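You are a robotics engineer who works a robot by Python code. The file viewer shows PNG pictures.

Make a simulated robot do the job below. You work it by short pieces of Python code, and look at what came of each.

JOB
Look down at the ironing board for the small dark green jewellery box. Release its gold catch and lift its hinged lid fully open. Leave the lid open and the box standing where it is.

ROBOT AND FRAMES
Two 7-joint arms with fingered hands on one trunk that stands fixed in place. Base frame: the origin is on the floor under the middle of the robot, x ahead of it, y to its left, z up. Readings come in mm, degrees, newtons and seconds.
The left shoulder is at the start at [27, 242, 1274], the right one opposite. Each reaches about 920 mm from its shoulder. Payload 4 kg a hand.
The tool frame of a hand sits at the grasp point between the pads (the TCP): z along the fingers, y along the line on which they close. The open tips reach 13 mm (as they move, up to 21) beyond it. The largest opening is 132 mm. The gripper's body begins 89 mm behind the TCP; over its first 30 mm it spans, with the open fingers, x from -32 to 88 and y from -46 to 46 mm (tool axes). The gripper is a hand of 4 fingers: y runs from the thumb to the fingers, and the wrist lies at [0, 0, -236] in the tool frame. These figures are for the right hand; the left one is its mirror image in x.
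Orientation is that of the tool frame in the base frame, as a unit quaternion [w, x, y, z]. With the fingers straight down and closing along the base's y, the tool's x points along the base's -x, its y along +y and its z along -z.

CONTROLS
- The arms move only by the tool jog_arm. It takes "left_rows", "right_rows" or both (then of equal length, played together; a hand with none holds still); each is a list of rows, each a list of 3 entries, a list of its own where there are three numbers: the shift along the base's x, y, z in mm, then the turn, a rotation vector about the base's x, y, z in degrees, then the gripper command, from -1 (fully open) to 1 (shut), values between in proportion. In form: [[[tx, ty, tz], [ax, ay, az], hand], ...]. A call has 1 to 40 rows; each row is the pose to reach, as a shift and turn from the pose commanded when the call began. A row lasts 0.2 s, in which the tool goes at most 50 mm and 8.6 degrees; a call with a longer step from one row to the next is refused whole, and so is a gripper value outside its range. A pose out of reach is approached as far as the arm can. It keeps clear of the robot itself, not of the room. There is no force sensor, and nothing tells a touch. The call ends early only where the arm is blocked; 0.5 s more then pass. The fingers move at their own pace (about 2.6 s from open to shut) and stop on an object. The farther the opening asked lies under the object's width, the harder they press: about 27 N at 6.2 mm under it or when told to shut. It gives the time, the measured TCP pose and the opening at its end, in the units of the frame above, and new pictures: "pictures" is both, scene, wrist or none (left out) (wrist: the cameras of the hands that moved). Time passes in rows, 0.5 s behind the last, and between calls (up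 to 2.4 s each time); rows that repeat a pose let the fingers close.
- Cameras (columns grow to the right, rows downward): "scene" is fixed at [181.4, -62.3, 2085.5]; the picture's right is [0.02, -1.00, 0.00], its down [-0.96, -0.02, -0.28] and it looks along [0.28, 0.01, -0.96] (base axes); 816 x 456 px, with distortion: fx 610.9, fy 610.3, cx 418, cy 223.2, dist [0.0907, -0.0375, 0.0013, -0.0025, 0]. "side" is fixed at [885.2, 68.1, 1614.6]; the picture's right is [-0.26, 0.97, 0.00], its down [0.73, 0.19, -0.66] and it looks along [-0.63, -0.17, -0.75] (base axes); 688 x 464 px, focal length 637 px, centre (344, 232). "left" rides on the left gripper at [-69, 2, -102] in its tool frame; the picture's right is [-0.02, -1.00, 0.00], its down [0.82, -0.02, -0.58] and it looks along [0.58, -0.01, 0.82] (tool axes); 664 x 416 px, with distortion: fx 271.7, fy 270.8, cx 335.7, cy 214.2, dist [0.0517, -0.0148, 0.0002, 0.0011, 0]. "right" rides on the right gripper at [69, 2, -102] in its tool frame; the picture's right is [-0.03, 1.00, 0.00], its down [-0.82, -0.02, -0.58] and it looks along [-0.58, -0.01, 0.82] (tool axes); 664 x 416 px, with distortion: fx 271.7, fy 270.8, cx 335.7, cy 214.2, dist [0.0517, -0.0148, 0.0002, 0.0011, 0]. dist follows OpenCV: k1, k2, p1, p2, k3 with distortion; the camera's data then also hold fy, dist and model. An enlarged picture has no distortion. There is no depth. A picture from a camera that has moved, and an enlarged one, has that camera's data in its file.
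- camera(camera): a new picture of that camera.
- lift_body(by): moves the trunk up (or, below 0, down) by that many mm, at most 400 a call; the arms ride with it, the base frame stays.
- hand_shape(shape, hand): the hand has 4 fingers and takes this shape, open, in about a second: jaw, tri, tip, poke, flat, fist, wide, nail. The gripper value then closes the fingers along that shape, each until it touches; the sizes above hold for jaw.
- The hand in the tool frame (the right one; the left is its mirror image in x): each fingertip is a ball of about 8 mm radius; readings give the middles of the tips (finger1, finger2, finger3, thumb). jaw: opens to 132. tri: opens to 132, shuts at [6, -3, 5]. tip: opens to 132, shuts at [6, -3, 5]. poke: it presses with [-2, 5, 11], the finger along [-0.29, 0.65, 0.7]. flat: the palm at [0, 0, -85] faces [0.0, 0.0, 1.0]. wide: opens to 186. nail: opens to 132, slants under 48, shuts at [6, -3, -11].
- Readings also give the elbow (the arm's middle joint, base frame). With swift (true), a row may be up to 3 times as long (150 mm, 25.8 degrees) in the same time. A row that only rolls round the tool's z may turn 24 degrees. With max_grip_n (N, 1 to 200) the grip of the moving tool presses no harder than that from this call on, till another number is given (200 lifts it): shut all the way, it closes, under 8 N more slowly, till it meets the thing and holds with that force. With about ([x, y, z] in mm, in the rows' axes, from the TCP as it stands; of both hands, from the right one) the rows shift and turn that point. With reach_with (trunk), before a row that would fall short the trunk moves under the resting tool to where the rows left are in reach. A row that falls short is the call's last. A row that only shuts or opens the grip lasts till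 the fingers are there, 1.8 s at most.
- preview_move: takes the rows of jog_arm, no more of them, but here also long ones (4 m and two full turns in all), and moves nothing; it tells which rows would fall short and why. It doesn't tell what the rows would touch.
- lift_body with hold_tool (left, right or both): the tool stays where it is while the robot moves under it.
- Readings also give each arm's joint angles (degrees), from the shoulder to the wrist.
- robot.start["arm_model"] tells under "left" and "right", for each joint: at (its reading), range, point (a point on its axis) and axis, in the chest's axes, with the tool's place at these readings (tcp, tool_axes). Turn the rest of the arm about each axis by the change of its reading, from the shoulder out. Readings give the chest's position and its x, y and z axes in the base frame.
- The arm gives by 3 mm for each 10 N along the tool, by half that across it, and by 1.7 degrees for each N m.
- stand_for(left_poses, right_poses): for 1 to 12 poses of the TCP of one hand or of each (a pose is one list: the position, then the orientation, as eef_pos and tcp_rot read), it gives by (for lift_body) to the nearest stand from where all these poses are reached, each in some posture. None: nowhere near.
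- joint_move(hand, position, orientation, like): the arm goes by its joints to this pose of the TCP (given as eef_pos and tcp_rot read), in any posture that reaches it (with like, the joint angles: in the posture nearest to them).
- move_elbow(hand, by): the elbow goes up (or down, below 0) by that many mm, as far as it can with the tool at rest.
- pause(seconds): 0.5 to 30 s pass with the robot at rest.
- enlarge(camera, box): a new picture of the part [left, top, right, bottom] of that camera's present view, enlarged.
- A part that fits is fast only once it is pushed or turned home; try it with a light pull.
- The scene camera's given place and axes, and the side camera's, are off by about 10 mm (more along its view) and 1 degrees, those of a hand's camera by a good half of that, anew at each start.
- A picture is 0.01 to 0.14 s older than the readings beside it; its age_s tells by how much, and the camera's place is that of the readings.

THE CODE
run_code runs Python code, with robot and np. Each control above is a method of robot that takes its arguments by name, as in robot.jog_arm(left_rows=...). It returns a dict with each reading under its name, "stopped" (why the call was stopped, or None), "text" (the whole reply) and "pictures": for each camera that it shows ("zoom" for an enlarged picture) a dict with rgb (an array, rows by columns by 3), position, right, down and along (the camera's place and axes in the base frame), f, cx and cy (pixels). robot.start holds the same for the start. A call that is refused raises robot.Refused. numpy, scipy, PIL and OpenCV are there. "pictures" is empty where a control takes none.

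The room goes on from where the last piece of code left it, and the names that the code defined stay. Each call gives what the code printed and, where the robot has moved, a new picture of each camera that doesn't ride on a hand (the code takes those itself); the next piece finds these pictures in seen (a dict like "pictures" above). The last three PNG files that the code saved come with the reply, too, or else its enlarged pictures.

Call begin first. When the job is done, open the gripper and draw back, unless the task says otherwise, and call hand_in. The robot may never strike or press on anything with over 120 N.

Request:
begin()

```text
The code runs in /workdir/runs/start0.
clock: 0.0
left_eef_pos: [532.0, 111.5, 1148.0]
left_tcp_rot: [0.0, 0.0, 1.0, 0.001]
left_gripper_width: 131.9
left_shape: jaw
left_fingertips: [[-18.3, 74.1, 4.6], [17.9, 74.2, 5.3], [17.9, -74.5, 5.3], [-17.9, -74.3, 5.0]]
left_joint angles: [88.2, 24.5, -66.5, 87.8, -94.3, 111.9, -28.3]
left_elbow: [359.4, 359.8, 1265.0]
right_eef_pos: [426.5, -201.9, 1245.0]
right_tcp_rot: [-0.001, 0.0, 1.0, 0.0]
right_gripper_width: 131.9
right_shape: jaw
right_fingertips: [[18.3, 73.3, 5.6], [-18.1, 73.5, 4.9], [-18.0, -73.9, 4.9], [17.4, -74.5, 5.0]]
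right_joint angles: [102.2, 43.5, -67.7, 107.8, 107.8, -115.2, -20.3]
right_elbow: [295.1, -463.7, 1337.6]
trunk travel left (down, up): [-500.0, 255.0]
chest position: [8.2, -0.9, 1274.2]
chest axes: [[0.9996, -0.0002, -0.0286], [0.0002, 1.0, 0.0], [0.0286, 0.0, 0.9996]]
at 0 s; pictures: scene, side
```

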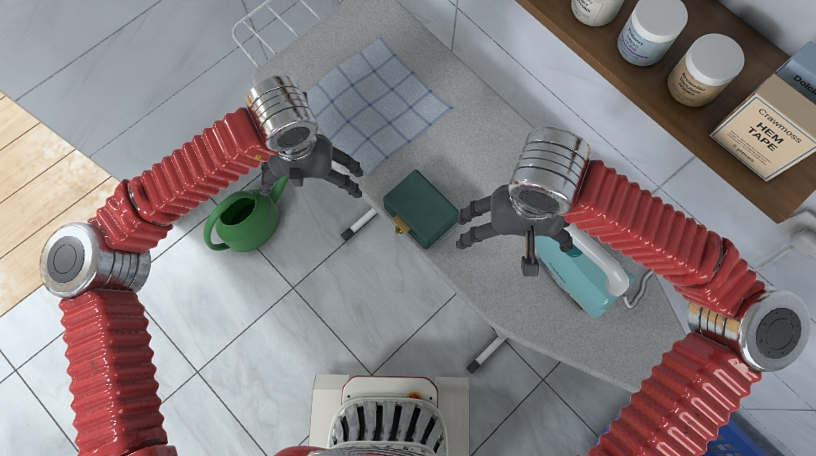

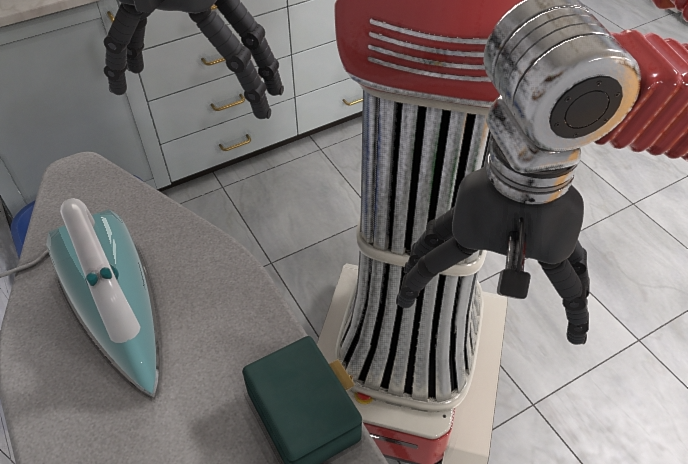

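```python
from PIL import Image
def sv(p,name): Image.fromarray(p['rgb']).save(name)
r=robot.enlarge(camera='scene',box=[360,155,480,265]); sv(r['pictures']['zoom'],'a.png')
r=robot.enlarge(camera='side',box=[230,320,390,464]); sv(r['pictures']['zoom'],'b.png')
r=robot.camera(camera='left'); print(r['pictures'].keys()); sv(r['pictures']['left'],'c.png')
print({k:v for k,v in r['pictures']['left'].items() if k!='rgb'})
print(robot.start['arm_model'])
print(r['text'])
```

```text
dict_keys(['left'])
{'position': array([ 603.1,  114.2, 1248.7]), 'right': array([ 2.460e-02, -9.997e-01, -4.000e-04]), 'down': array([-0.8145, -0.0203,  0.5798]), 'along': array([-0.5796, -0.0139, -0.8148]), 'f': 271.7, 'cx': 335.7, 'cy': 214.2, 'fy': 270.8, 'dist': array([ 0.0517, -0.0148,  0.0002,  0.0011,  0.    ]), 'model': 'radial', 'age_s': 0.044}
{'left': {'at': [88.16, 24.55, -66.51, 87.76, -94.26, 111.88, -28.26], 'range': [[-66.0, 170.0], [-23.0, 147.0], [-147.0, 147.0], [2.0, 144.0], [-164.0, 164.0], [-115.0, 115.0], [-172.0, 172.0]], 'point': [[18.8, 170.4, 1.5], [18.8, 242.4, 1.5], [115.2, 286.5, -1.5], [352.4, 363.6, 3.4], [424.7, 292.0, 42.3], [519.8, 110.6, 127.8], [521.3, 110.6, 72.8]], 'axis': [[0.0, -1.0, 0.0], [0.0311, 0.0, 0.9995], [-0.9092, -0.4155, 0.0283], [0.137, -0.3626, -0.9218], [-0.4284, 0.8174, -0.3852], [0.8805, 0.4734, 0.0252], [-0.0286, 0.0001, 0.9996]], 'slides': [False, False, False, False, False, False, False], 'tcp': [526.5, 110.6, -108.5], 'tool_axes': [[-0.9996, 0.0002, -0.0286], [0.0002, 1.0, -0.0001], [0.0286, -0.0001, -0.9996]]}, 'right': {'at': [102.17, 43.55, -67.72, 107.77, 107.77, -115.21, -20.28], 'range': [[-66.0, 170.0], [-23.0, 147.0], [-147.0, 147.0], [2.0, 144.0], [-164.0, 164.0], [-115.0, 115.0], [-172.0, 172.0]], 'point': [[18.8, -170.4, 1.5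], [18.8, -242.4, 1.5], [93.9, -315.5, 17.8], [286.0, -465.3, 71.4], [343.3, -390.6, 126.0], [410.1, -202.1, 222.5], [411.6, -202.1, 167.5]], 'axis': [[0.0, -1.0, 0.0], [0.2118, 0.0, -0.9773], [0.7084, -0.689, 0.1535], [-0.4512, -0.2748, 0.8491], [0.3008, 0.8489, 0.4346], [0.9378, -0.3461, 0.0269], [0.0287, -0.0002, -0.9996]], 'slides': [False, False, False, False, False, False, False], 'tcp': [416.8, -202.2, -13.8], 'tool_axes': [[-0.9996, -0.0006, -0.0287], [-0.0006, 1.0, -0.0002], [0.0287, -0.0002, -0.9996]]}}
taken
at 0 s; pictures: a.png, b.png, c.png
```

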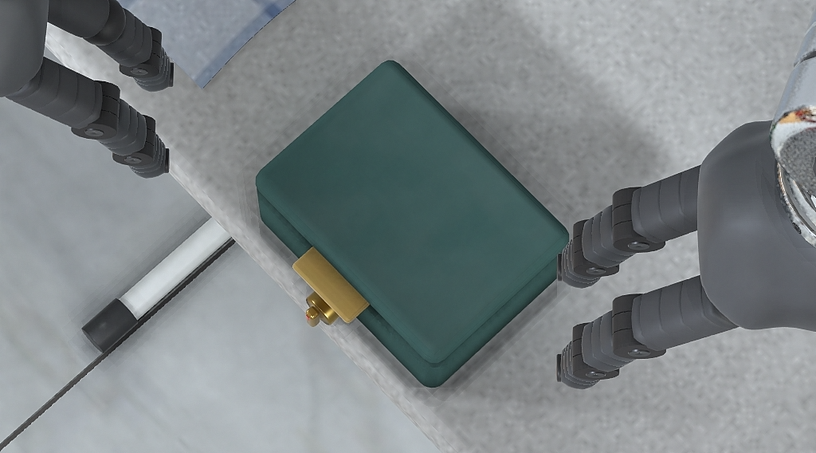

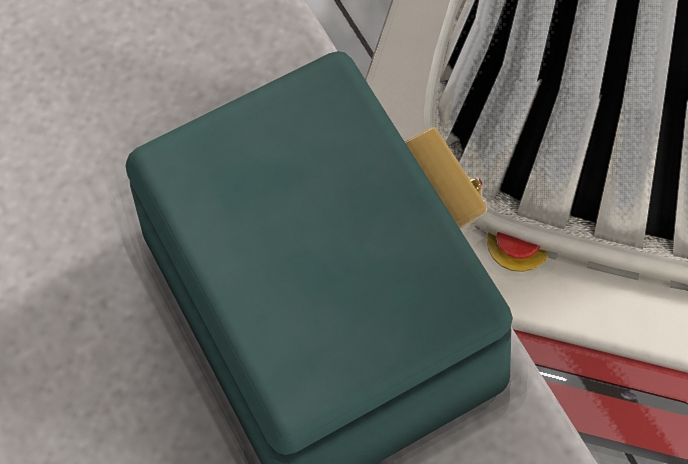

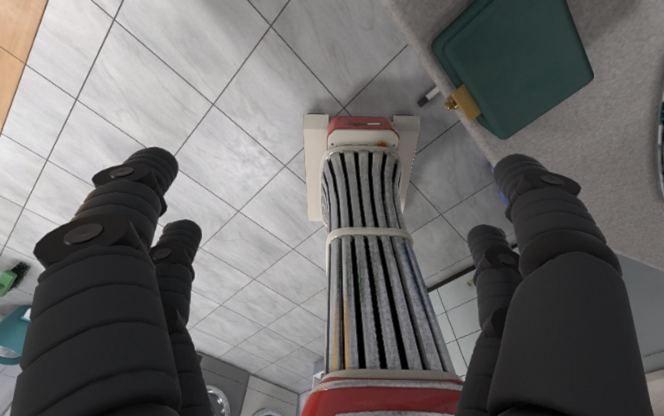

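```python
r=robot.enlarge(camera='scene',box=[385,208,421,244]); sv(r['pictures']['zoom'],'a.png')
r=robot.enlarge(camera='left',box=[425,70,505,130]); sv(r['pictures']['zoom'],'b.png')
r=robot.enlarge(camera='left',box=[400,0,620,150]); sv(r['pictures']['zoom'],'c.png')
print({k:v for k,v in r['pictures']['zoom'].items() if k!='rgb'})
for c in ['scene','side']:
    print({k:v for k,v in robot.start['pictures'][c].items() if k!='rgb'})
```

```text
{'position': array([ 603.1,  114.2, 1248.7]), 'right': array([ 2.460e-02, -9.997e-01, -4.000e-04]), 'down': array([-0.8145, -0.0203,  0.5798]), 'along': array([-0.5796, -0.0139, -0.8148]), 'f': 766.1, 'cx': -141.0, 'cy': 589.8, 'age_s': 0.044}
{'position': array([ 181.4,  -62.3, 2085.5]), 'right': array([ 0.0196, -0.9998,  0.    ]), 'down': array([-0.9586, -0.0188, -0.2841]), 'along': array([ 0.2841,  0.0056, -0.9588]), 'f': 610.9, 'cx': 418.0, 'cy': 223.2, 'fy': 610.3, 'dist': array([ 0.0907, -0.0375,  0.0013, -0.0025,  0.    ]), 'model': 'radial', 'age_s': 0.075}
{'position': array([ 885.2,   68.1, 1614.6]), 'right': array([-0.2581,  0.9661,  0.    ]), 'down': array([ 0.7284,  0.1946, -0.6569]), 'along': array([-0.6346, -0.1696, -0.754 ]), 'f': 637.4, 'cx': 344.0, 'cy': 232.0, 'age_s': 0.069}
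at 0 s; pictures: a.png, b.png, c.png
```

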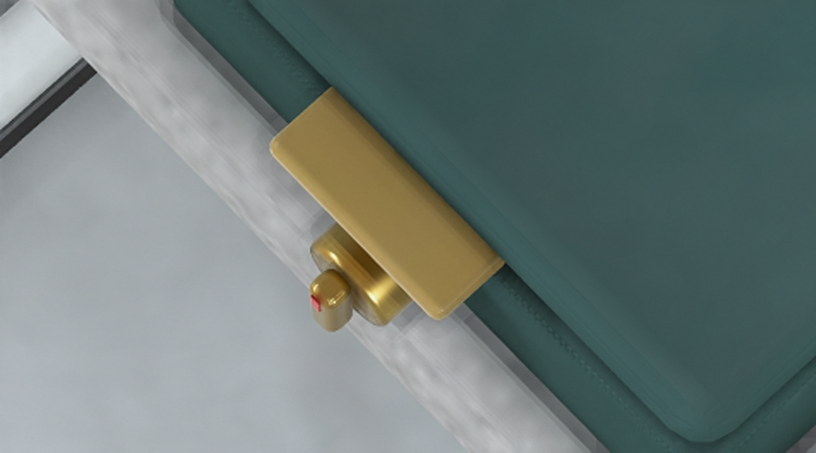

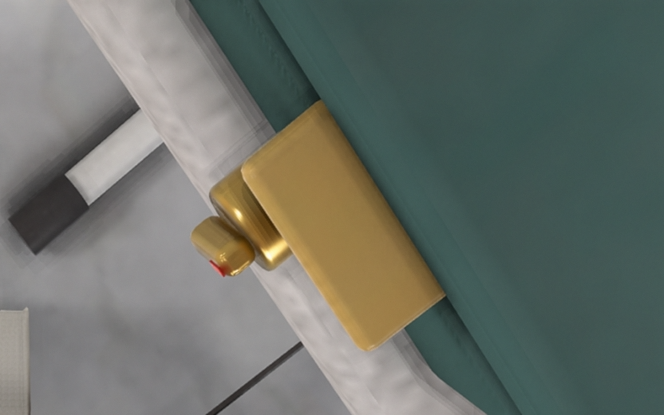

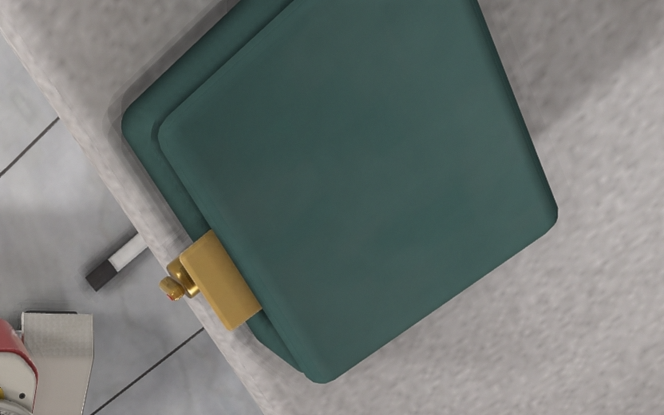

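```python
import cv2
from scipy.spatial.transform import Rotation as Rot
def ray(p,u,v):
    if 'dist' in p and p.get('dist') is not None:
        K=np.array([[p['f'],0,p['cx']],[0,p.get('fy',p['f']),p['cy']],[0,0,1]])
        x,y=cv2.undistortPoints(np.array([[[u,v]]],float),K,np.array(p['dist'],float))[0,0]
    else:
        x,y=(u-p['cx'])/p['f'],(v-p['cy'])/p.get('fy',p['f'])
    d=np.array(p['right'])*x+np.array(p['down'])*y+np.array(p['along'])
    return np.array(p['position'],float),d/np.linalg.norm(d)
def tri(*obs):
    A=np.zeros((3,3));b=np.zeros(3);rs=[ray(*o) for o in obs]
    for o,d in rs:
        M=np.eye(3)-np.outer(d,d);A+=M;b+=M@o
    X=np.linalg.solve(A,b)
    return X.round(1),[round(float(np.linalg.norm(np.cross(X-o,d))),1) for o,d in rs]
def atz(p,u,v,z):
    o,d=ray(p,u,v);return (o+d*(z-o[2])/d[2]).round(1)
def proj(p,X):
    q=np.array(X,float)-p['position'];x,y,z=q@p['right'],q@p['down'],q@p['along']
    if 'dist' in p and p.get('dist') is not None:
        K=np.array([[p['f'],0,p['cx']],[0,p.get('fy',p['f']),p['cy']],[0,0,1]])
        return cv2.projectPoints(np.array([[x,y,z]]),np.zeros(3),np.zeros(3),K,np.array(p['dist'],float))[0][0,0].round(1)
    return np.array([p['cx']+p['f']*x/z,p['cy']+p.get('fy',p['f'])*y/z]).round(1)
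def zoom(c,box,name=None):
    p=robot.enlarge(camera=c,box=box)['pictures']['zoom']
    if name: sv(p,name)
    return p
zs=zoom('scene',[360,155,480,265]); zd=zoom('side',[230,320,390,464]); zl=zoom('left',[400,0,620,150])
zs2=zoom('scene',[385,208,421,244]); zl2=zoom('left',[425,70,505,130])
print('lip L',tri((zs,293,266),(zd,487,209),(zl,181,261)))
print('lip R',tri((zs,349,322),(zd,434,128),(zl,230,329)))
print('lip L',tri((zs2,271,148),(zl2,241,168)))
print('lip R',tri((zs2,439,319),(zl2,367,351)))
print('lip L root',tri((zs2,331,88),(zl2,320,100),(zd,462,227)))
print('lip R root',tri((zs2,505,263),(zl2,445,296),(zd,407,142)))
print('red',tri((zs2,316,302),(zl2,218,269)))
print('FL',tri((zs,259,180),(zd,508,318),(zl,163,128)))
print('FR',tri((zs,437,360),(zd,340,54),(zl,322,380)))
print('BR',tri((zs,567,235),(zd,130,156),(zl,556,218)))
print('BL',tri((zs,390,62),(zd,285,445)))
```

```text
lip L (array([534.4, -10.2, 927.7]), [7.1, 2.7, 4.5])
lip R (array([507.6, -37.9, 927.2]), [7.3, 2.6, 5.1])
lip L (array([534.7,  -8.4, 927.6]), [5.8, 5.8])
lip R (array([507. , -35.9, 929.4]), [6.2, 6.2])
lip L root (array([544.9, -18.4, 928.1]), [6.5, 5.5, 1.3])
lip R root (array([516.5, -46.9, 928.7]), [6.9, 5.4, 1.6])
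red (array([514.6, -15.8, 909.3]), [6.0, 6.0])
FL (array([577.1,   8.3, 931.7]), [6.7, 3.0, 5.2])
FR (array([488.7, -80.4, 932.6]), [7.7, 2.7, 5.3])
BR (array([ 552.5, -141.3,  936.7]), [8.4, 2.9, 5.9])
BL (array([637.6, -52.7, 928.8]), [4.2, 4.2])
at 0 s; pictures: 010_zoom.png, 011_zoom.png, 012_zoom.png
```

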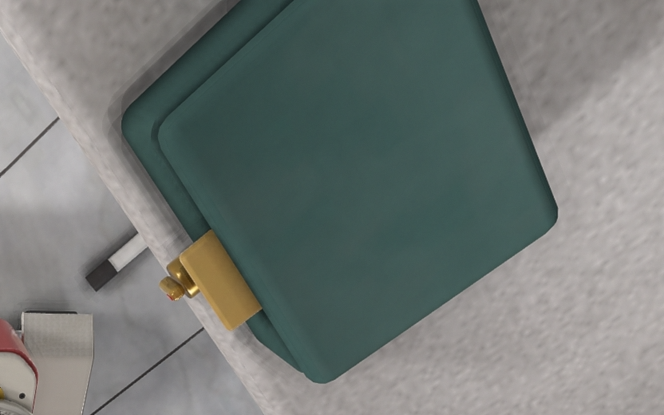

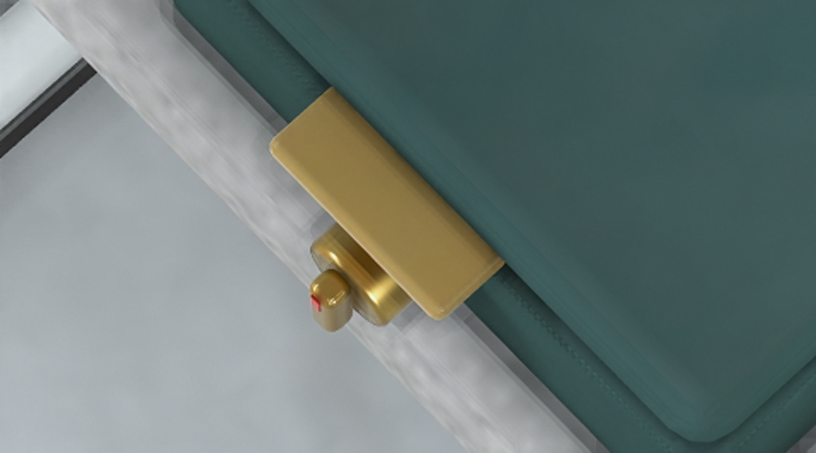

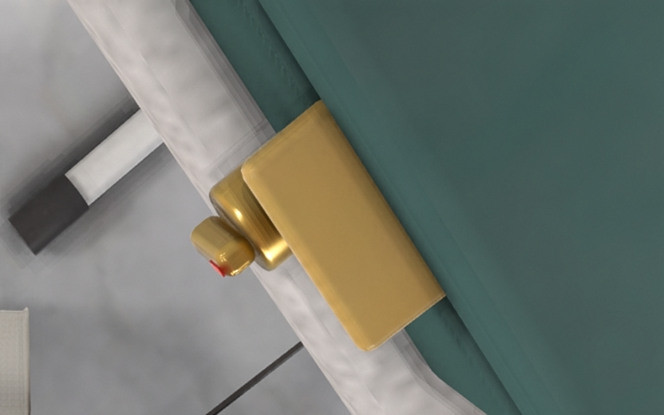

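```python
def q2R(q): return Rot.from_quat([q[1],q[2],q[3],q[0]])
def R2q(R):
    q=R.as_quat(); return [float(q[3]),float(q[0]),float(q[1]),float(q[2])]
def axesR(z,y):
    z=np.array(z,float);z/=np.linalg.norm(z);y=np.array(y,float);y-=z*(y@z);y/=np.linalg.norm(y)
    return Rot.from_matrix(np.c_[np.cross(y,z),y,z])
S={'last':robot.start}
cmd={h:[np.array(robot.start[h+'_eef_pos'],float),q2R(robot.start[h+'_tcp_rot']),-1.0] for h in('left','right')}
def rows_for(h,wps,dt=25,da=6):
    p0,R0,g0=cmd[h];rows=[];p,R,g=p0,R0,g0
    for (p1,R1,g1) in wps:
        p1=p if p1 is None else np.array(p1,float);R1=R if R1 is None else R1;g1=g if g1 is None else g1
        rv=(R1*R.inv()).as_rotvec()
        n=max(1,int(np.ceil(max(np.linalg.norm(p1-p)/dt,np.degrees(np.linalg.norm(rv))/da)-1e-6)))
        for i in range(1,n+1):
            s=i/n;Ri=Rot.from_rotvec(rv*s)*R
            rows.append([(p+(p1-p)*s-p0).tolist(),np.degrees((Ri*R0.inv()).as_rotvec()).tolist(),float(g1)])
        p,R,g=p1,R1,g1
    return rows,[p,R,g]
def show(r,h):
    p=np.array(r[h+'_eef_pos']);R=q2R(r[h+'_tcp_rot'])
    print(h,'pos',p,'err',(p-cmd[h][0]).round(1),'rerr',np.degrees((R*cmd[h][1].inv()).as_rotvec()).round(1),'w',r[h+'_gripper_width'],'stopped',r['stopped'])
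    print('  joints',r[h+'_joint angles'],'elbow',r[h+'_elbow'])
def go(h,wps,dt=25,da=6,**kw):
    rows,end=rows_for(h,wps,dt,da)
    r=robot.jog_arm(**{h+'_rows':rows},**kw);cmd[h]=end;S['last']=r;show(r,h)
    if r['stopped']: print(r['text'])
    return r
def pv(h,wps,dt=25,da=6):
    rows,end=rows_for(h,wps,dt,da)
    print(len(rows),robot.preview_move(**{h+'_rows':rows})['text'])
n=np.array([-0.7071,0.7071,0]);t=np.array([0.7071,0.7071,0]);up=np.array([0,0,1.])
K=np.array([515,-16,903.])
RL=axesR(-n,t)
pv('left',[(K+130*n+up*130,RL,None),(K+110*n+up*10,RL,None)])
for a in (-90,0,90):
    print(a,robot.stand_for(left_poses=[list(map(float,K))+R2q(Rot.from_rotvec(n*np.radians(a))*RL)])['text'])
```

```text
22 every row is in reach
left fingertips at the last pose, as now bent (base frame): [[493.0, 110.0, 932.0], [493.0, 110.0, 896.0], [388.0, 5.0, 896.0], [388.0, 5.0, 932.0]]
-90 by: 0.0
0 by: 0.0
90 by: 0.0
at 0 s; pictures: scene, side
```

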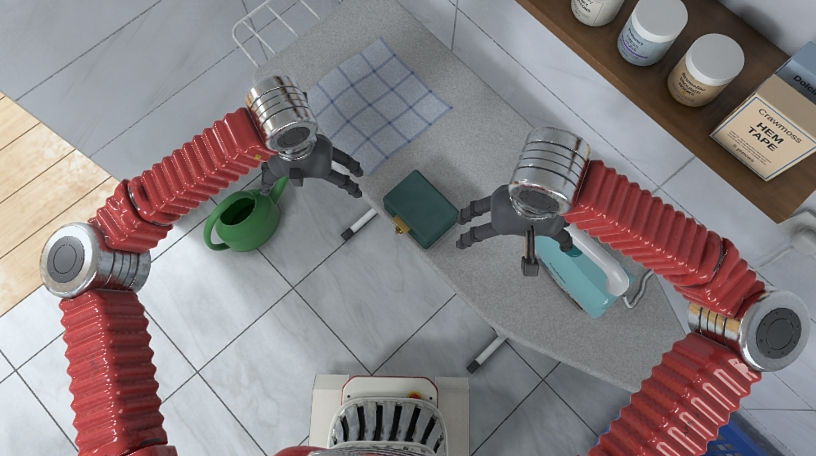

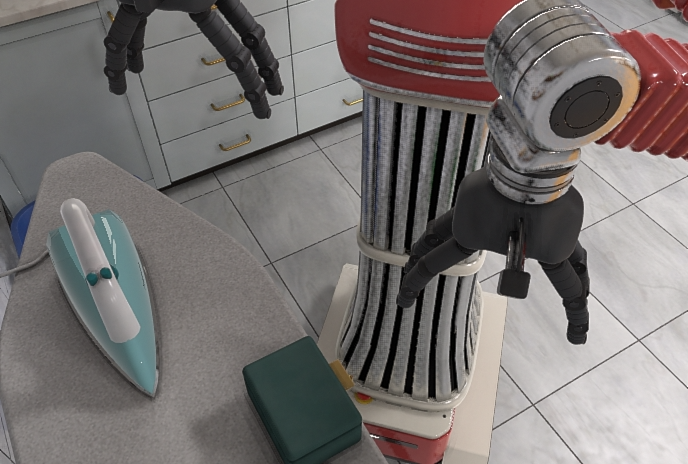

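```python
r=go('left',[(K+130*n+up*130,RL,None),(K+110*n+up*10,RL,None)])
p=robot.camera(camera='left')['pictures']['left'];sv(p,'a.png');L1=p
u,v=proj(p,K);print(u,v)
L1z=zoom('left',[int(u-50),int(v-35),int(u+50),int(v+35)],'b.png')
```

```text
left pos [436.4  61.1 914.4] err [-0.8 -0.7  1.4] rerr [ 0.1 -0.  -0.2] w 131.9 stopped None
  joints [-0.9, 39.0, -41.6, 112.0, -146.1, -7.3, -97.6] elbow [37.5, 450.1, 984.7]
334.4 144.3
at 6 s; pictures: scene, side, a.png, b.png
```

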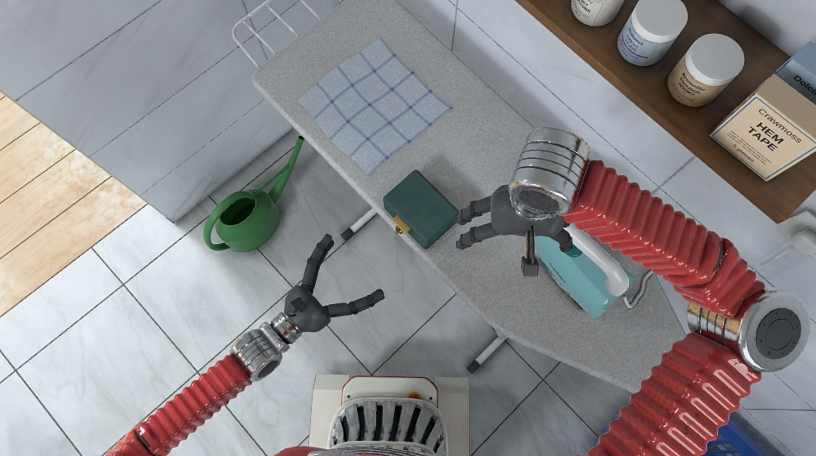

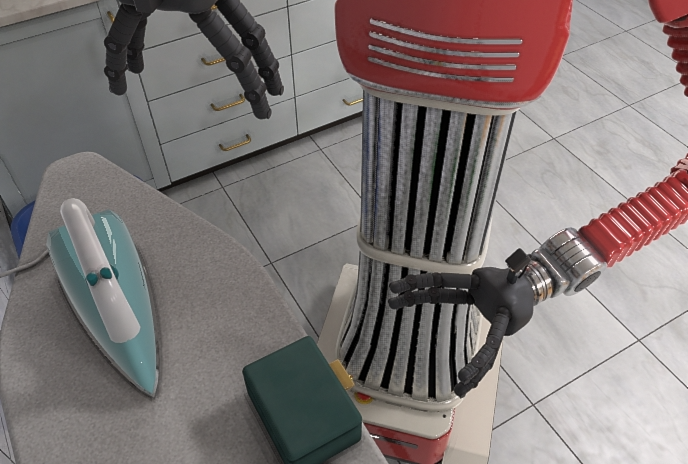

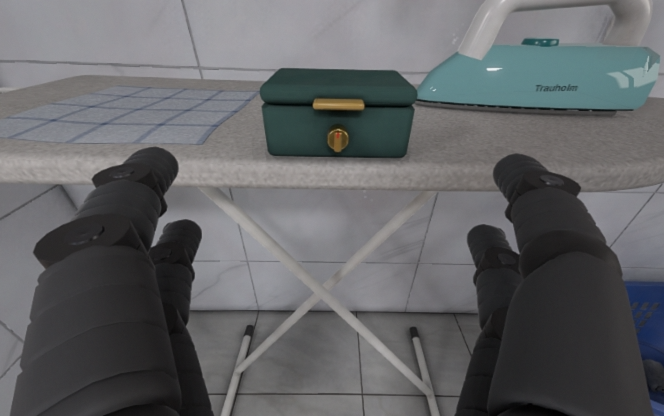

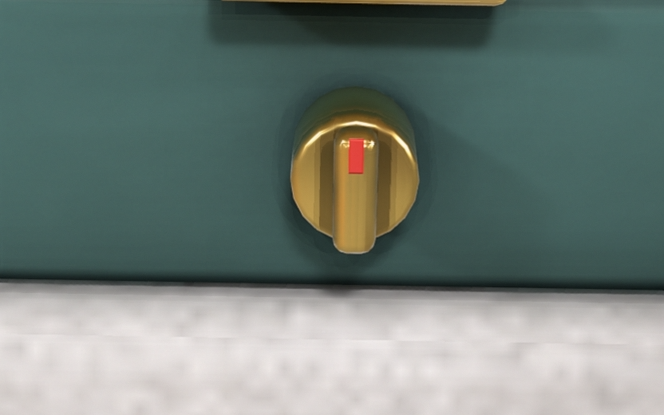

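```python
L1w=zoom('left',[245,55,435,175],'a.png')
r=robot.hand_shape(shape='tip',hand='left');print(r['left_fingertips'])
r=go('left',[(K+50*n+up*0,RL,-0.3),(None,None,None)]);print(r['left_fingertips'])
p=robot.camera(camera='left')['pictures']['left'];sv(p,'b.png');L2=p
u,v=proj(p,K);print(u,v)
L2z=zoom('left',[int(u-60),int(v-70),int(u+60),int(v+25)],'c.png')
```

```text
[[-18.3, 74.1, 4.6], [17.9, 74.2, 5.3], [17.9, -74.5, 5.3], [-17.9, -74.3, 5.0]]
left pos [479.8  18.3 903.5] err [ 0.2 -1.1  0.5] rerr [ 0.1 -0.  -0. ] w 89.3 stopped None
  joints [7.5, 31.9, -46.3, 103.9, -139.0, -5.7, -105.0] elbow [80.5, 408.8, 967.1]
[[-17.9, 48.7, 4.8], [18.1, 49.2, 4.7], [18.7, -48.8, 5.8], [-17.6, -55.3, 6.2]]
335.4 163.6
at 8 s; pictures: scene, side, a.png, b.png, c.png
```

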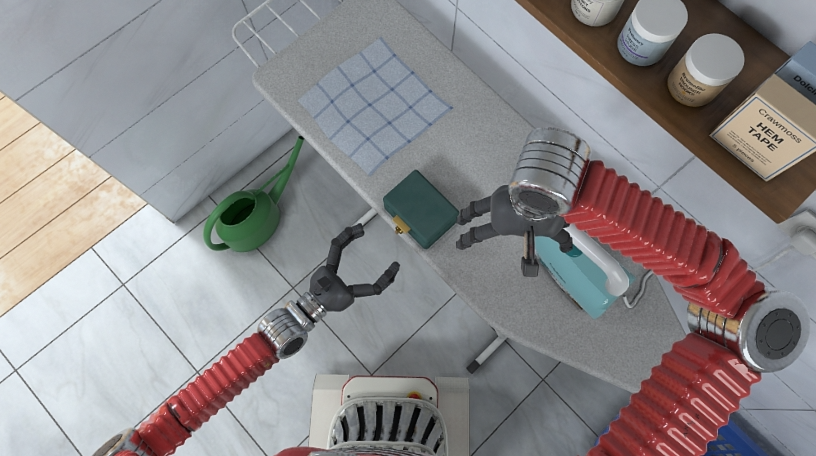

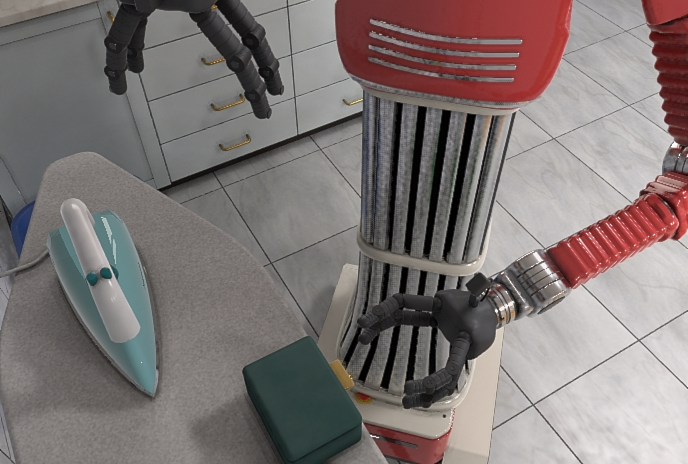

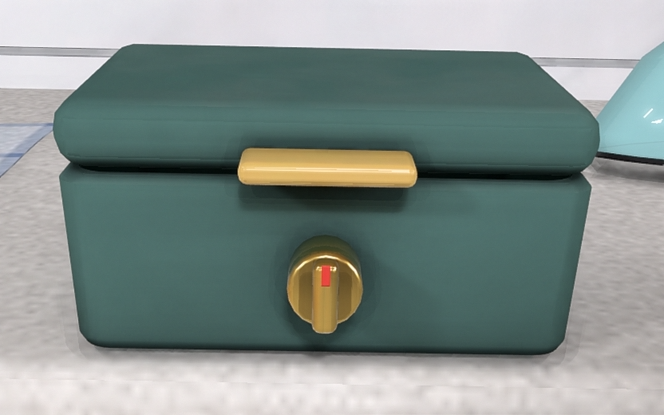

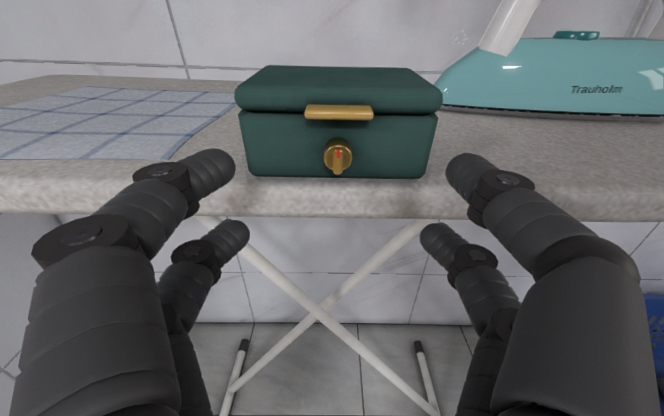

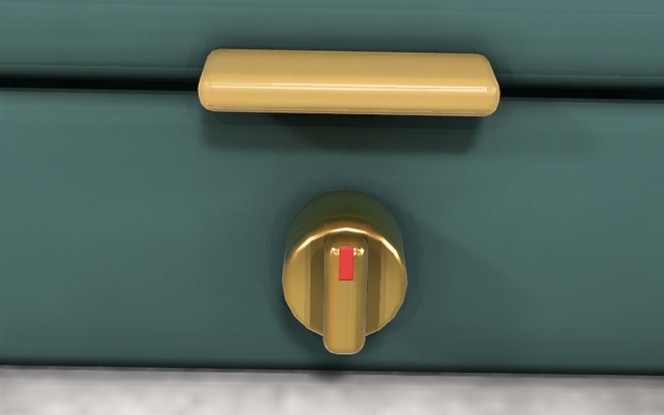

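```python
for g in (0.4,0.7,1.0):
    r=go('left',[(None,None,g)]);print(g,r['left_fingertips'])
p=robot.camera(camera='left')['pictures']['left'];sv(p,'a.png')
r=go('left',[(K+40*n+up*60+t*50,None,0.6)])
p=robot.camera(camera='left')['pictures']['left'];sv(p,'b.png');L3=p
u,v=proj(p,K);print(u,v)
L3z=zoom('left',[int(u-60),int(v-65),int(u+60),int(v+25)],'c.png')
```

```text
left pos [480.   18.5 903.3] err [ 0.4 -0.9  0.3] rerr [ 0.   0.  -0.1] w 38.9 stopped None
  joints [7.5, 31.9, -46.3, 103.9, -139.0, -5.7, -105.0] elbow [80.3, 413.4, 963.9]
0.4 [[-18.3, 27.1, 5.0], [18.1, 27.1, 5.5], [18.5, -27.8, 4.6], [-18.5, -28.2, 4.6]]
left pos [480.   18.5 903.3] err [ 0.4 -0.9  0.3] rerr [ 0.   0.  -0.2] w 16.4 stopped None
  joints [7.5, 31.9, -46.3, 103.9, -139.0, -5.7, -105.0] elbow [80.3, 413.4, 963.9]
0.7 [[-18.5, 11.7, 4.2], [17.8, 11.6, 3.3], [18.1, -12.3, 4.1], [-18.1, -13.9, 4.3]]
left pos [480.   18.6 903.3] err [ 0.4 -0.8  0.3] rerr [ 0.1 -0.  -0.2] w 0.1 stopped None
  joints [7.5, 31.9, -46.3, 103.9, -139.0, -5.7, -105.0] elbow [80.3, 413.4, 963.9]
1.0 [[-17.2, 6.7, 5.7], [17.7, 6.0, 4.9], [18.2, -4.8, 5.3], [-17.9, -3.6, 4.9]]
left pos [521.   46.8 964.7] err [-1.1 -0.8  1.7] rerr [ 0.2  0.1 -0.1] w 27.0 stopped None
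  joints [13.4, 35.9, -42.8, 108.2, -134.7, 1.3, -101.4] elbow [112.3, 434.2, 985.2]
404.2 250.2
at 14 s; pictures: scene, side, a.png, b.png, c.png
```

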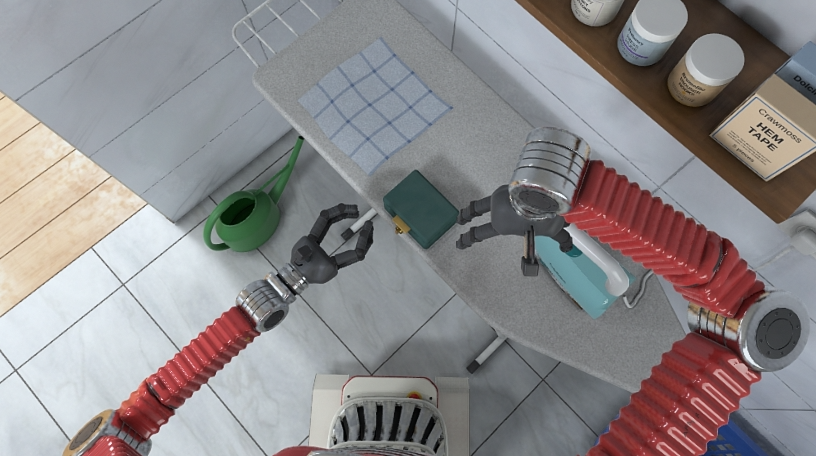

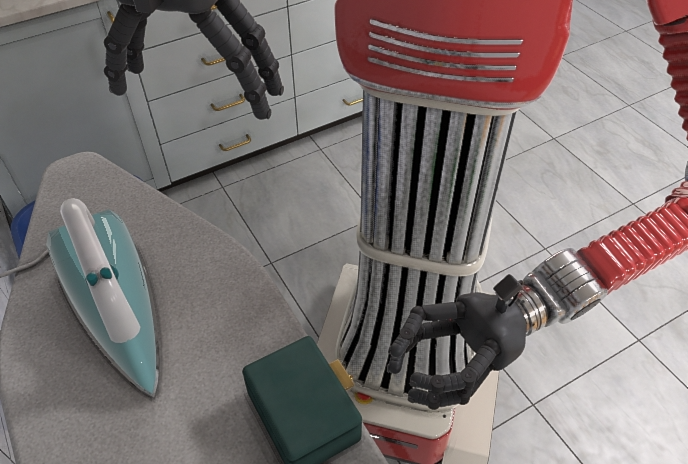

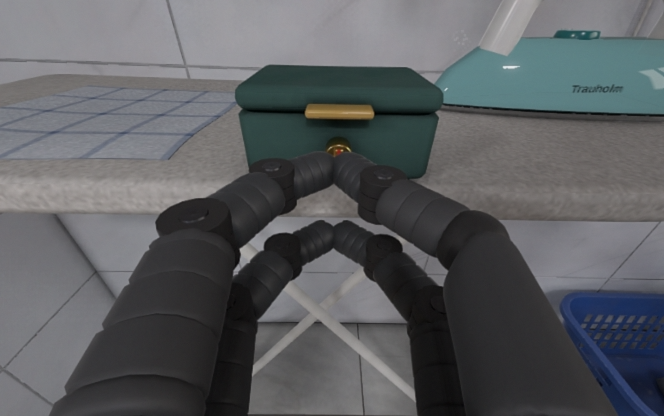

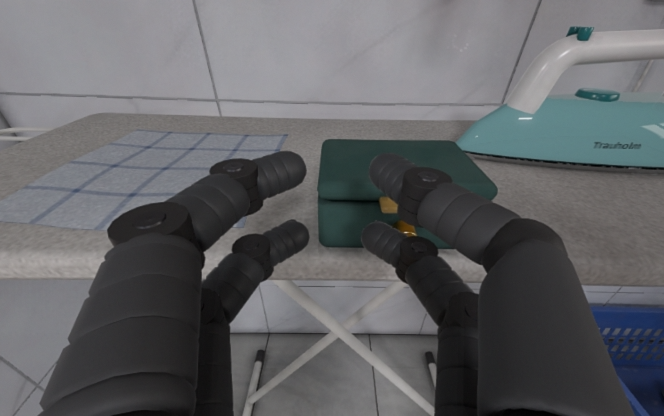

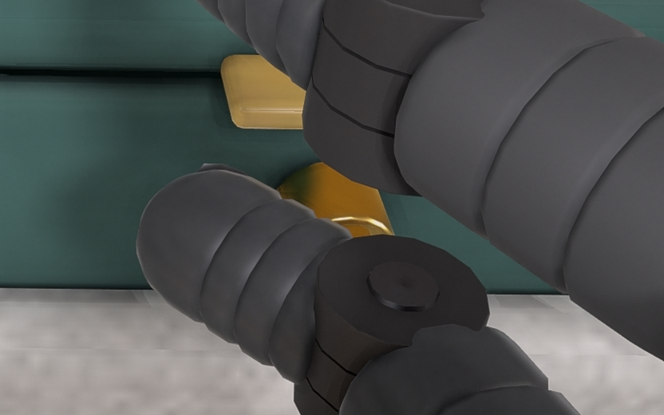

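```python
r=go('left',[(K+30*n+up*70+t*0,None,-1)]+[(None,None,None)]*6)
p=robot.camera(camera='left')['pictures']['left'];L3=p
u,v=proj(p,K);print(u,v)
L3z=zoom('left',[int(u-60),int(v-60),int(u+60),int(v+25)],'a.png')
L3w=zoom('left',[int(u-130),int(v-150),int(u+130),int(v+30)],'b.png')
RL4=Rot.from_rotvec(up*np.radians(-40))*RL
r=go('left',[(K+RL4.apply([0,0,-75])+up*10,RL4,-1)])
p=robot.camera(camera='left')['pictures']['left'];L4=p
u,v=proj(p,K);print(u,v)
L4z=zoom('left',[int(u-50),int(v-50),int(u+50),int(v+20)],'c.png')
```

```text
left pos [493.3   3.9 973. ] err [-0.5 -1.3  0. ] rerr [ 0.1 -0.  -0.2] w 131.9 stopped None
  joints [6.2, 26.6, -37.0, 112.9, -140.9, 9.5, -104.9] elbow [79.7, 383.3, 952.7]
333.1 268.8
left pos [508.6  59.3 914.5] err [0.1 0.6 1.5] rerr [-0.2 -0.  -0.1] w 131.9 stopped None
  joints [67.7, 37.0, -115.6, 72.1, -151.6, -57.1, -54.8] elbow [296.3, 431.6, 1139.0]
336.8 162.6
at 18 s; pictures: scene, side, a.png, b.png, c.png
```

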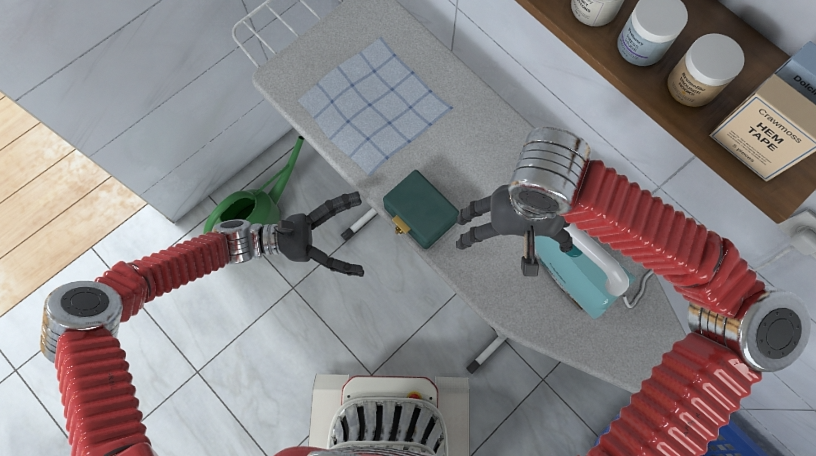

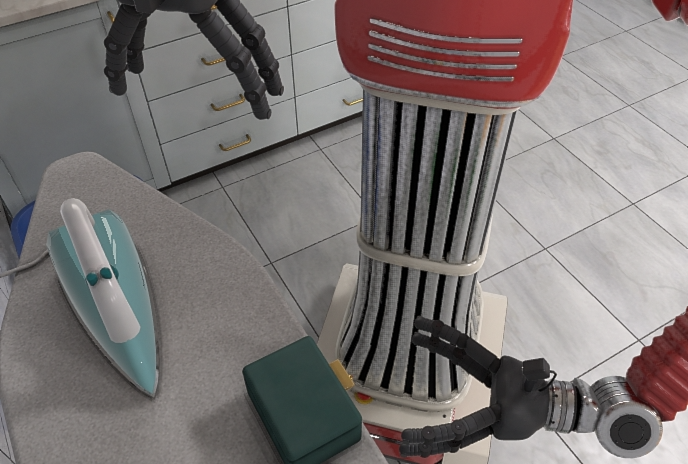

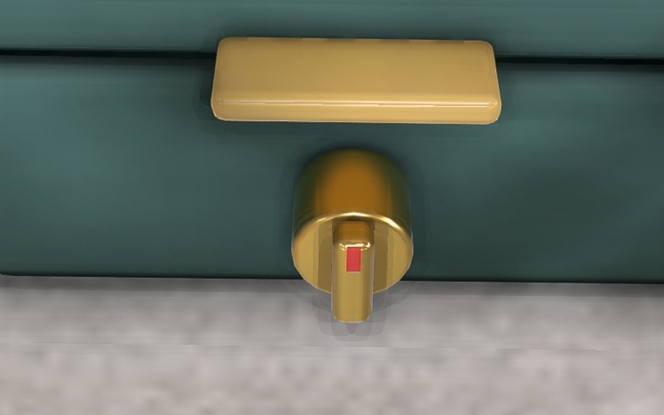

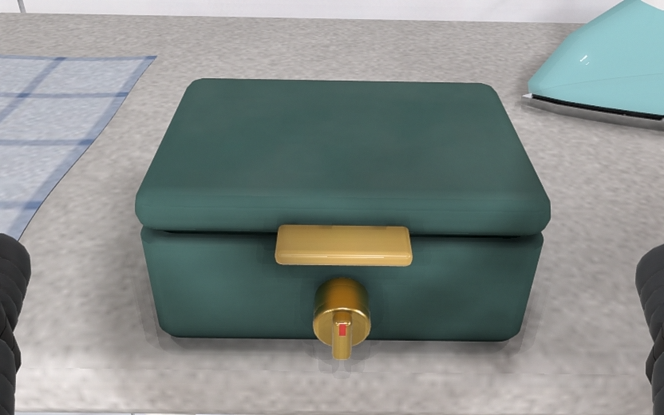

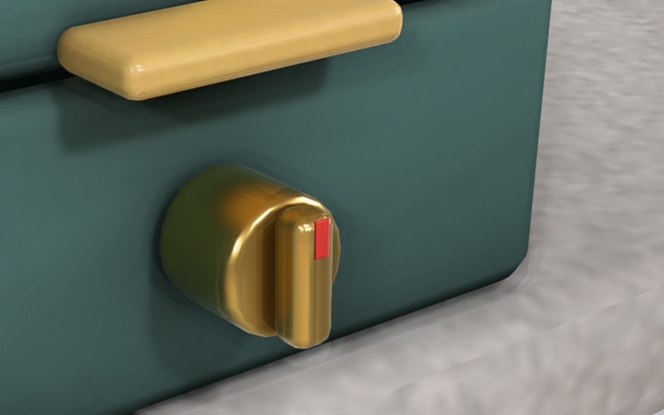

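```python
def loc(X): 
    d=np.array(X)-K; return np.array([d@t,d@n,d@up]).round(1)
def T(name,*obs):
    X,e=tri(*obs);print(name,X,'t,n,z',loc(X),e);return X
red=T('red',(L1z,356,156),(L2z,346,264),(L3z,353,259),(L4z,322,239),(zl2,218,269))
T('red noz',(L1z,356,156),(L2z,346,264),(L3z,353,259),(L4z,322,239))
T('red bot',(L1z,356,174),(L2z,346,281),(L3z,353,272),(L4z,322,259))
T('red top',(L1z,356,139),(L2z,346,247),(L3z,353,246),(L4z,322,219))
T('wing bot front',(L1z,354,251),(L2z,344,352),(L3z,351,320),(L4z,319,341))
T('disc face centre',(L1z,355,182),(L2z,345,283),(L3z,352,255),(L4z,284,266))
T('lip L front',(L2z,200,95),(L3z,213,107),(L4z,133,80))
T('lip R front',(L2z,498,100),(L3z,500,110),(L4z,401,18))
T('lip L root top',(L2z,211,51),(L3z,221,39),(L4z,68,30))
T('base FL bot',(L1w,88,343),(L3w,165,334))
T('base FR bot',(L1w,556,350),(L3w,515,338))
T('base FL top',(L1w,61,175),(L3w,141,230))
T('base FR top',(L1w,590,185),(L3w,543,237))
T('lid BL top',(L1w,130,45),(L3w,197,79))
T('lid BR top',(L1w,522,53),(L3w,487,84))
```

```text
red [517.1 -21.4 907.5] t,n,z [-2.3 -5.3  4.5] [1.0, 0.8, 1.6, 0.7, 0.7]
red noz [516.4 -20.5 908. ] t,n,z [-2.2 -4.2  5. ] [0.9, 0.8, 1.3, 1.0]
red bot [516.3 -20.6 905.5] t,n,z [-2.3 -4.2  2.5] [1.0, 0.7, 1.3, 1.0]
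red top [516.5 -20.6 910.4] t,n,z [-2.2 -4.3  7.4] [0.9, 0.8, 1.2, 1.0]
wing bot front [516.6 -21.1 894.4] t,n,z [-2.5 -4.7 -8.6] [0.8, 0.9, 1.0, 0.9]
disc face centre [521.3 -25.6 902. ] t,n,z [ -2.3 -11.2  -1. ] [0.9, 0.7, 1.4, 1.2]
lip L front [536.9 -12.6 927.6] t,n,z [ 17.9 -13.1  24.6] [0.6, 1.2, 1.1]
lip R front [509.2 -41.3 927.7] t,n,z [-22.  -13.8  24.7] [0.5, 1.3, 1.4]
lip L root top [546.  -22.1 929.9] t,n,z [ 17.6 -26.2  26.9] [0.4, 1.2, 1.1]
base FL bot [574.2   7.6 882. ] t,n,z [ 58.5 -25.2 -21. ] [0.2, 0.2]
base FR bot [486.7 -78.9 883.3] t,n,z [-64.5 -24.5 -19.7] [0.2, 0.2]
base FL top [580.3   5.9 922.9] t,n,z [ 61.7 -30.7  19.9] [0.1, 0.1]
base FR top [488.3 -83.8 924.1] t,n,z [-66.8 -29.1  21.1] [0.1, 0.1]
lid BL top [632.1 -54.  941.1] t,n,z [  55.9 -109.7   38.1] [0.1, 0.1]
lid BR top [ 548.4 -136.7  941.9] t,n,z [ -61.7 -109.    38.9] [0.2, 0.2]
at 18 s; pictures: none, as the robot has not moved
```

```python
r=go('left',[(K+80*n+up*30,RL,-1),(K+60*n+up*10,RL,-1)])
r=robot.hand_shape(shape='nail',hand='left');print(r['left_fingertips'],r['left_gripper_width'])
for g in (0.4,0.7,0.9):
    r=go('left',[(None,None,g)]);print(g,r['left_fingertips'])
p=robot.camera(camera='left')['pictures']['left'];sv(p,'a.png')
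zoom('left',[270,130,400,270],'b.png')
P=robot.camera(camera='scene')['pictures']['scene']
u,v=proj(P,r['left_eef_pos']);zoom('scene',[int(u-60),int(v-45),int(u+50),int(v+45)],'c.png')
print(loc(atz(L3w,340,375,882)),loc(atz(L3w,100,410,865)),loc(atz(L3w,340,340,882)))
```

```text
left pos [471.   24.6 915.5] err [-1.6 -1.8  2.5] rerr [-0.1  0.  -0.2] w 131.9 stopped None
  joints [22.5, 42.1, -68.1, 106.9, -92.8, -20.5, -139.8] elbow [140.2, 458.9, 1019.1]
[[-17.9, 74.6, 5.2], [18.1, 73.8, 5.9], [18.7, -74.0, 6.3], [-17.5, -74.2, 5.7]] 131.9
left pos [470.8  25.  915.6] err [-1.8 -1.4  2.6] rerr [ 0.1  0.1 -0.2] w 38.4 stopped None
  joints [22.5, 42.1, -68.1, 107.0, -92.6, -20.5, -140.1] elbow [138.1, 456.2, 1014.4]
0.4 [[-18.3, 27.9, -11.3], [18.3, 28.3, -10.8], [18.1, -28.4, -11.5], [-18.2, -27.6, -10.8]]
left pos [470.8  25.  915.6] err [-1.8 -1.4  2.6] rerr [ 0.1  0.1 -0.2] w 16.5 stopped None
  joints [22.5, 42.1, -68.1, 107.0, -92.6, -20.5, -140.1] elbow [138.1, 456.2, 1014.4]
0.7 [[-18.7, 15.0, -12.0], [18.6, 14.7, -12.1], [18.4, -14.0, -11.6], [-18.3, -17.8, -10.4]]
left pos [470.8  25.  915.6] err [-1.8 -1.4  2.6] rerr [ 0.   0.1 -0.3] w 3.9 stopped None
  joints [22.5, 42.1, -68.1, 107.0, -92.6, -20.5, -140.1] elbow [138.1, 456.2, 1014.4]
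0.9 [[-18.5, 5.7, -12.7], [18.1, 6.6, -11.7], [17.5, -7.1, -12.8], [-17.9, -9.1, -12.1]]
[ -2.9  -7.8 -21. ] [ 78.3  -5.8 -38. ] [ -2.9 -23.5 -21. ]
at 26 s; pictures: scene, side, a.png, b.png, c.png
```

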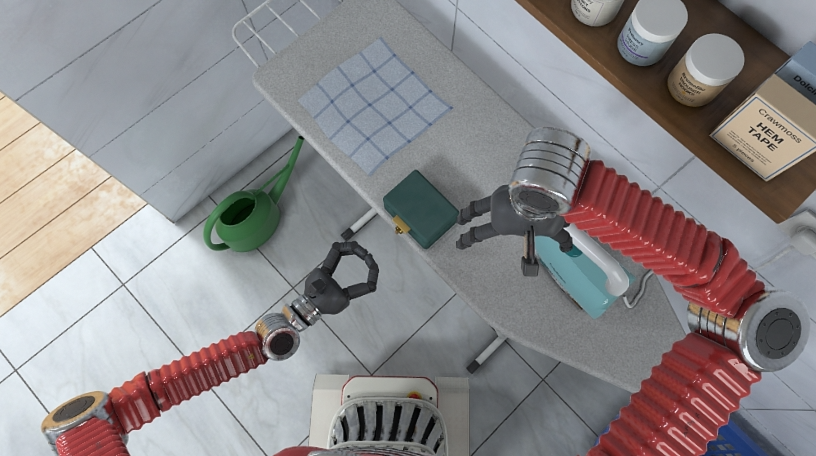

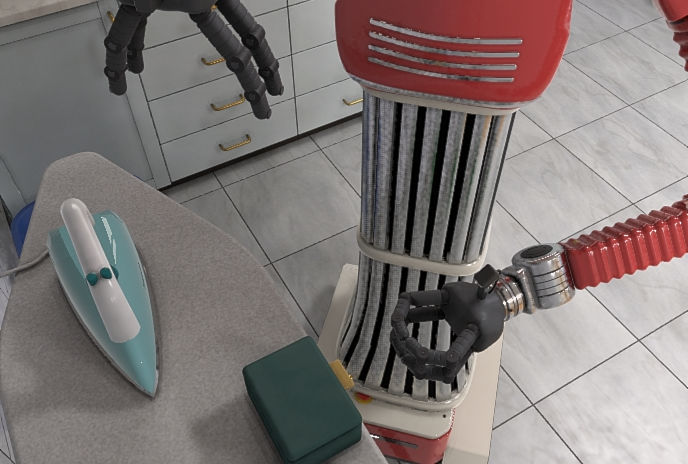

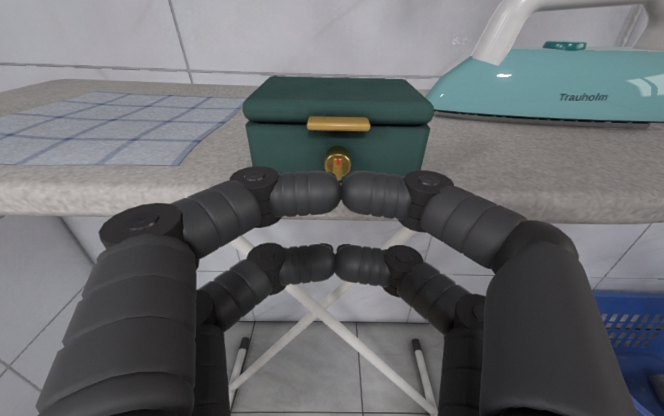

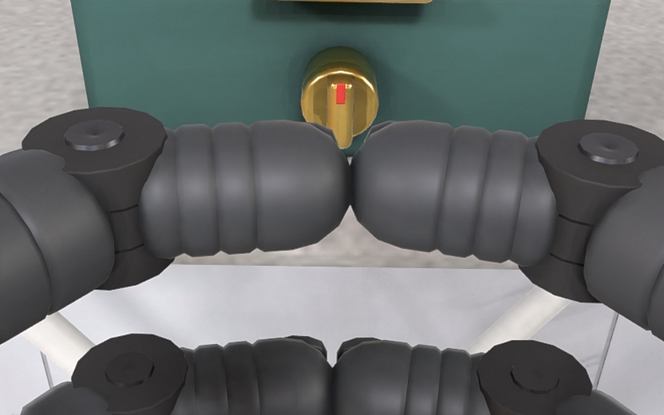

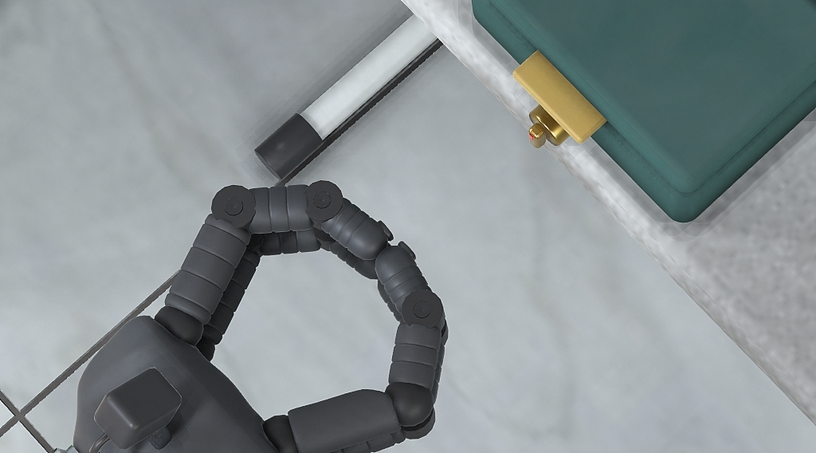

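```python
r=robot.hand_shape(shape='jaw',hand='left');cmd['left'][2]=-1
r=go('left',[(None,None,0.7)]);r=robot.pause(seconds=1.0)
def tipsW(r,h):
    return np.array(r[h+'_eef_pos'])+q2R(r[h+'_tcp_rot']).apply(np.array(r[h+'_fingertips']))
def overlay(p,pts,rad,name):
    im=p['rgb'].copy()
    for X in pts:
        d=X-p['position'];D=np.linalg.norm(d);d=d/D;a=np.cross(d,[0.3,0.2,1]);a/=np.linalg.norm(a);b=np.cross(d,a)
        c=np.array([proj(p,X+rad*(a*np.cos(s)+b*np.sin(s))) for s in np.linspace(0,2*np.pi,40)])
        cv2.polylines(im,[c.round().astype(np.int32)],True,(255,255,0),1)
    Image.fromarray(im).save(name)
tw=np.mean([tipsW(robot.pause(seconds=0.5),'left') for i in range(3)],0)
print(r['left_fingertips'],[loc(x) for x in tw])
Z1=zoom('left',[260,130,410,260]);overlay(Z1,tw,8,'a.png')
u,v=proj(P,r['left_eef_pos']);Z2=zoom('scene',[int(u-35),int(v-35),int(u+45),int(v+20)]);overlay(Z2,tw,8,'b.png')
Pd=robot.camera(camera='side')['pictures']['side']
u,v=proj(Pd,r['left_eef_pos']);Z3=zoom('side',[int(u-70),int(v-40),int(u+50),int(v+40)]);overlay(Z3,tw,8,'c.png')
```

```text
left pos [470.8  25.  915.6] err [-1.8 -1.4  2.6] rerr [ 0.   0.1 -0.4] w 21.4 stopped None
  joints [22.5, 42.1, -68.1, 107.0, -92.6, -20.5, -140.1] elbow [138.1, 456.2, 1014.4]
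[[-17.7, 18.0, 4.1], [17.2, 18.0, 4.9], [18.6, -18.3, 5.4], [-17.6, -18.3, 4.8]] [array([15.7, 56. , 30.3]), array([15.7, 55.3, -4.6]), array([-20.6,  55. ,  -6. ]), array([-20.6,  55.5,  30.2])]
at 32 s; pictures: scene, side, a.png, b.png, c.png
```

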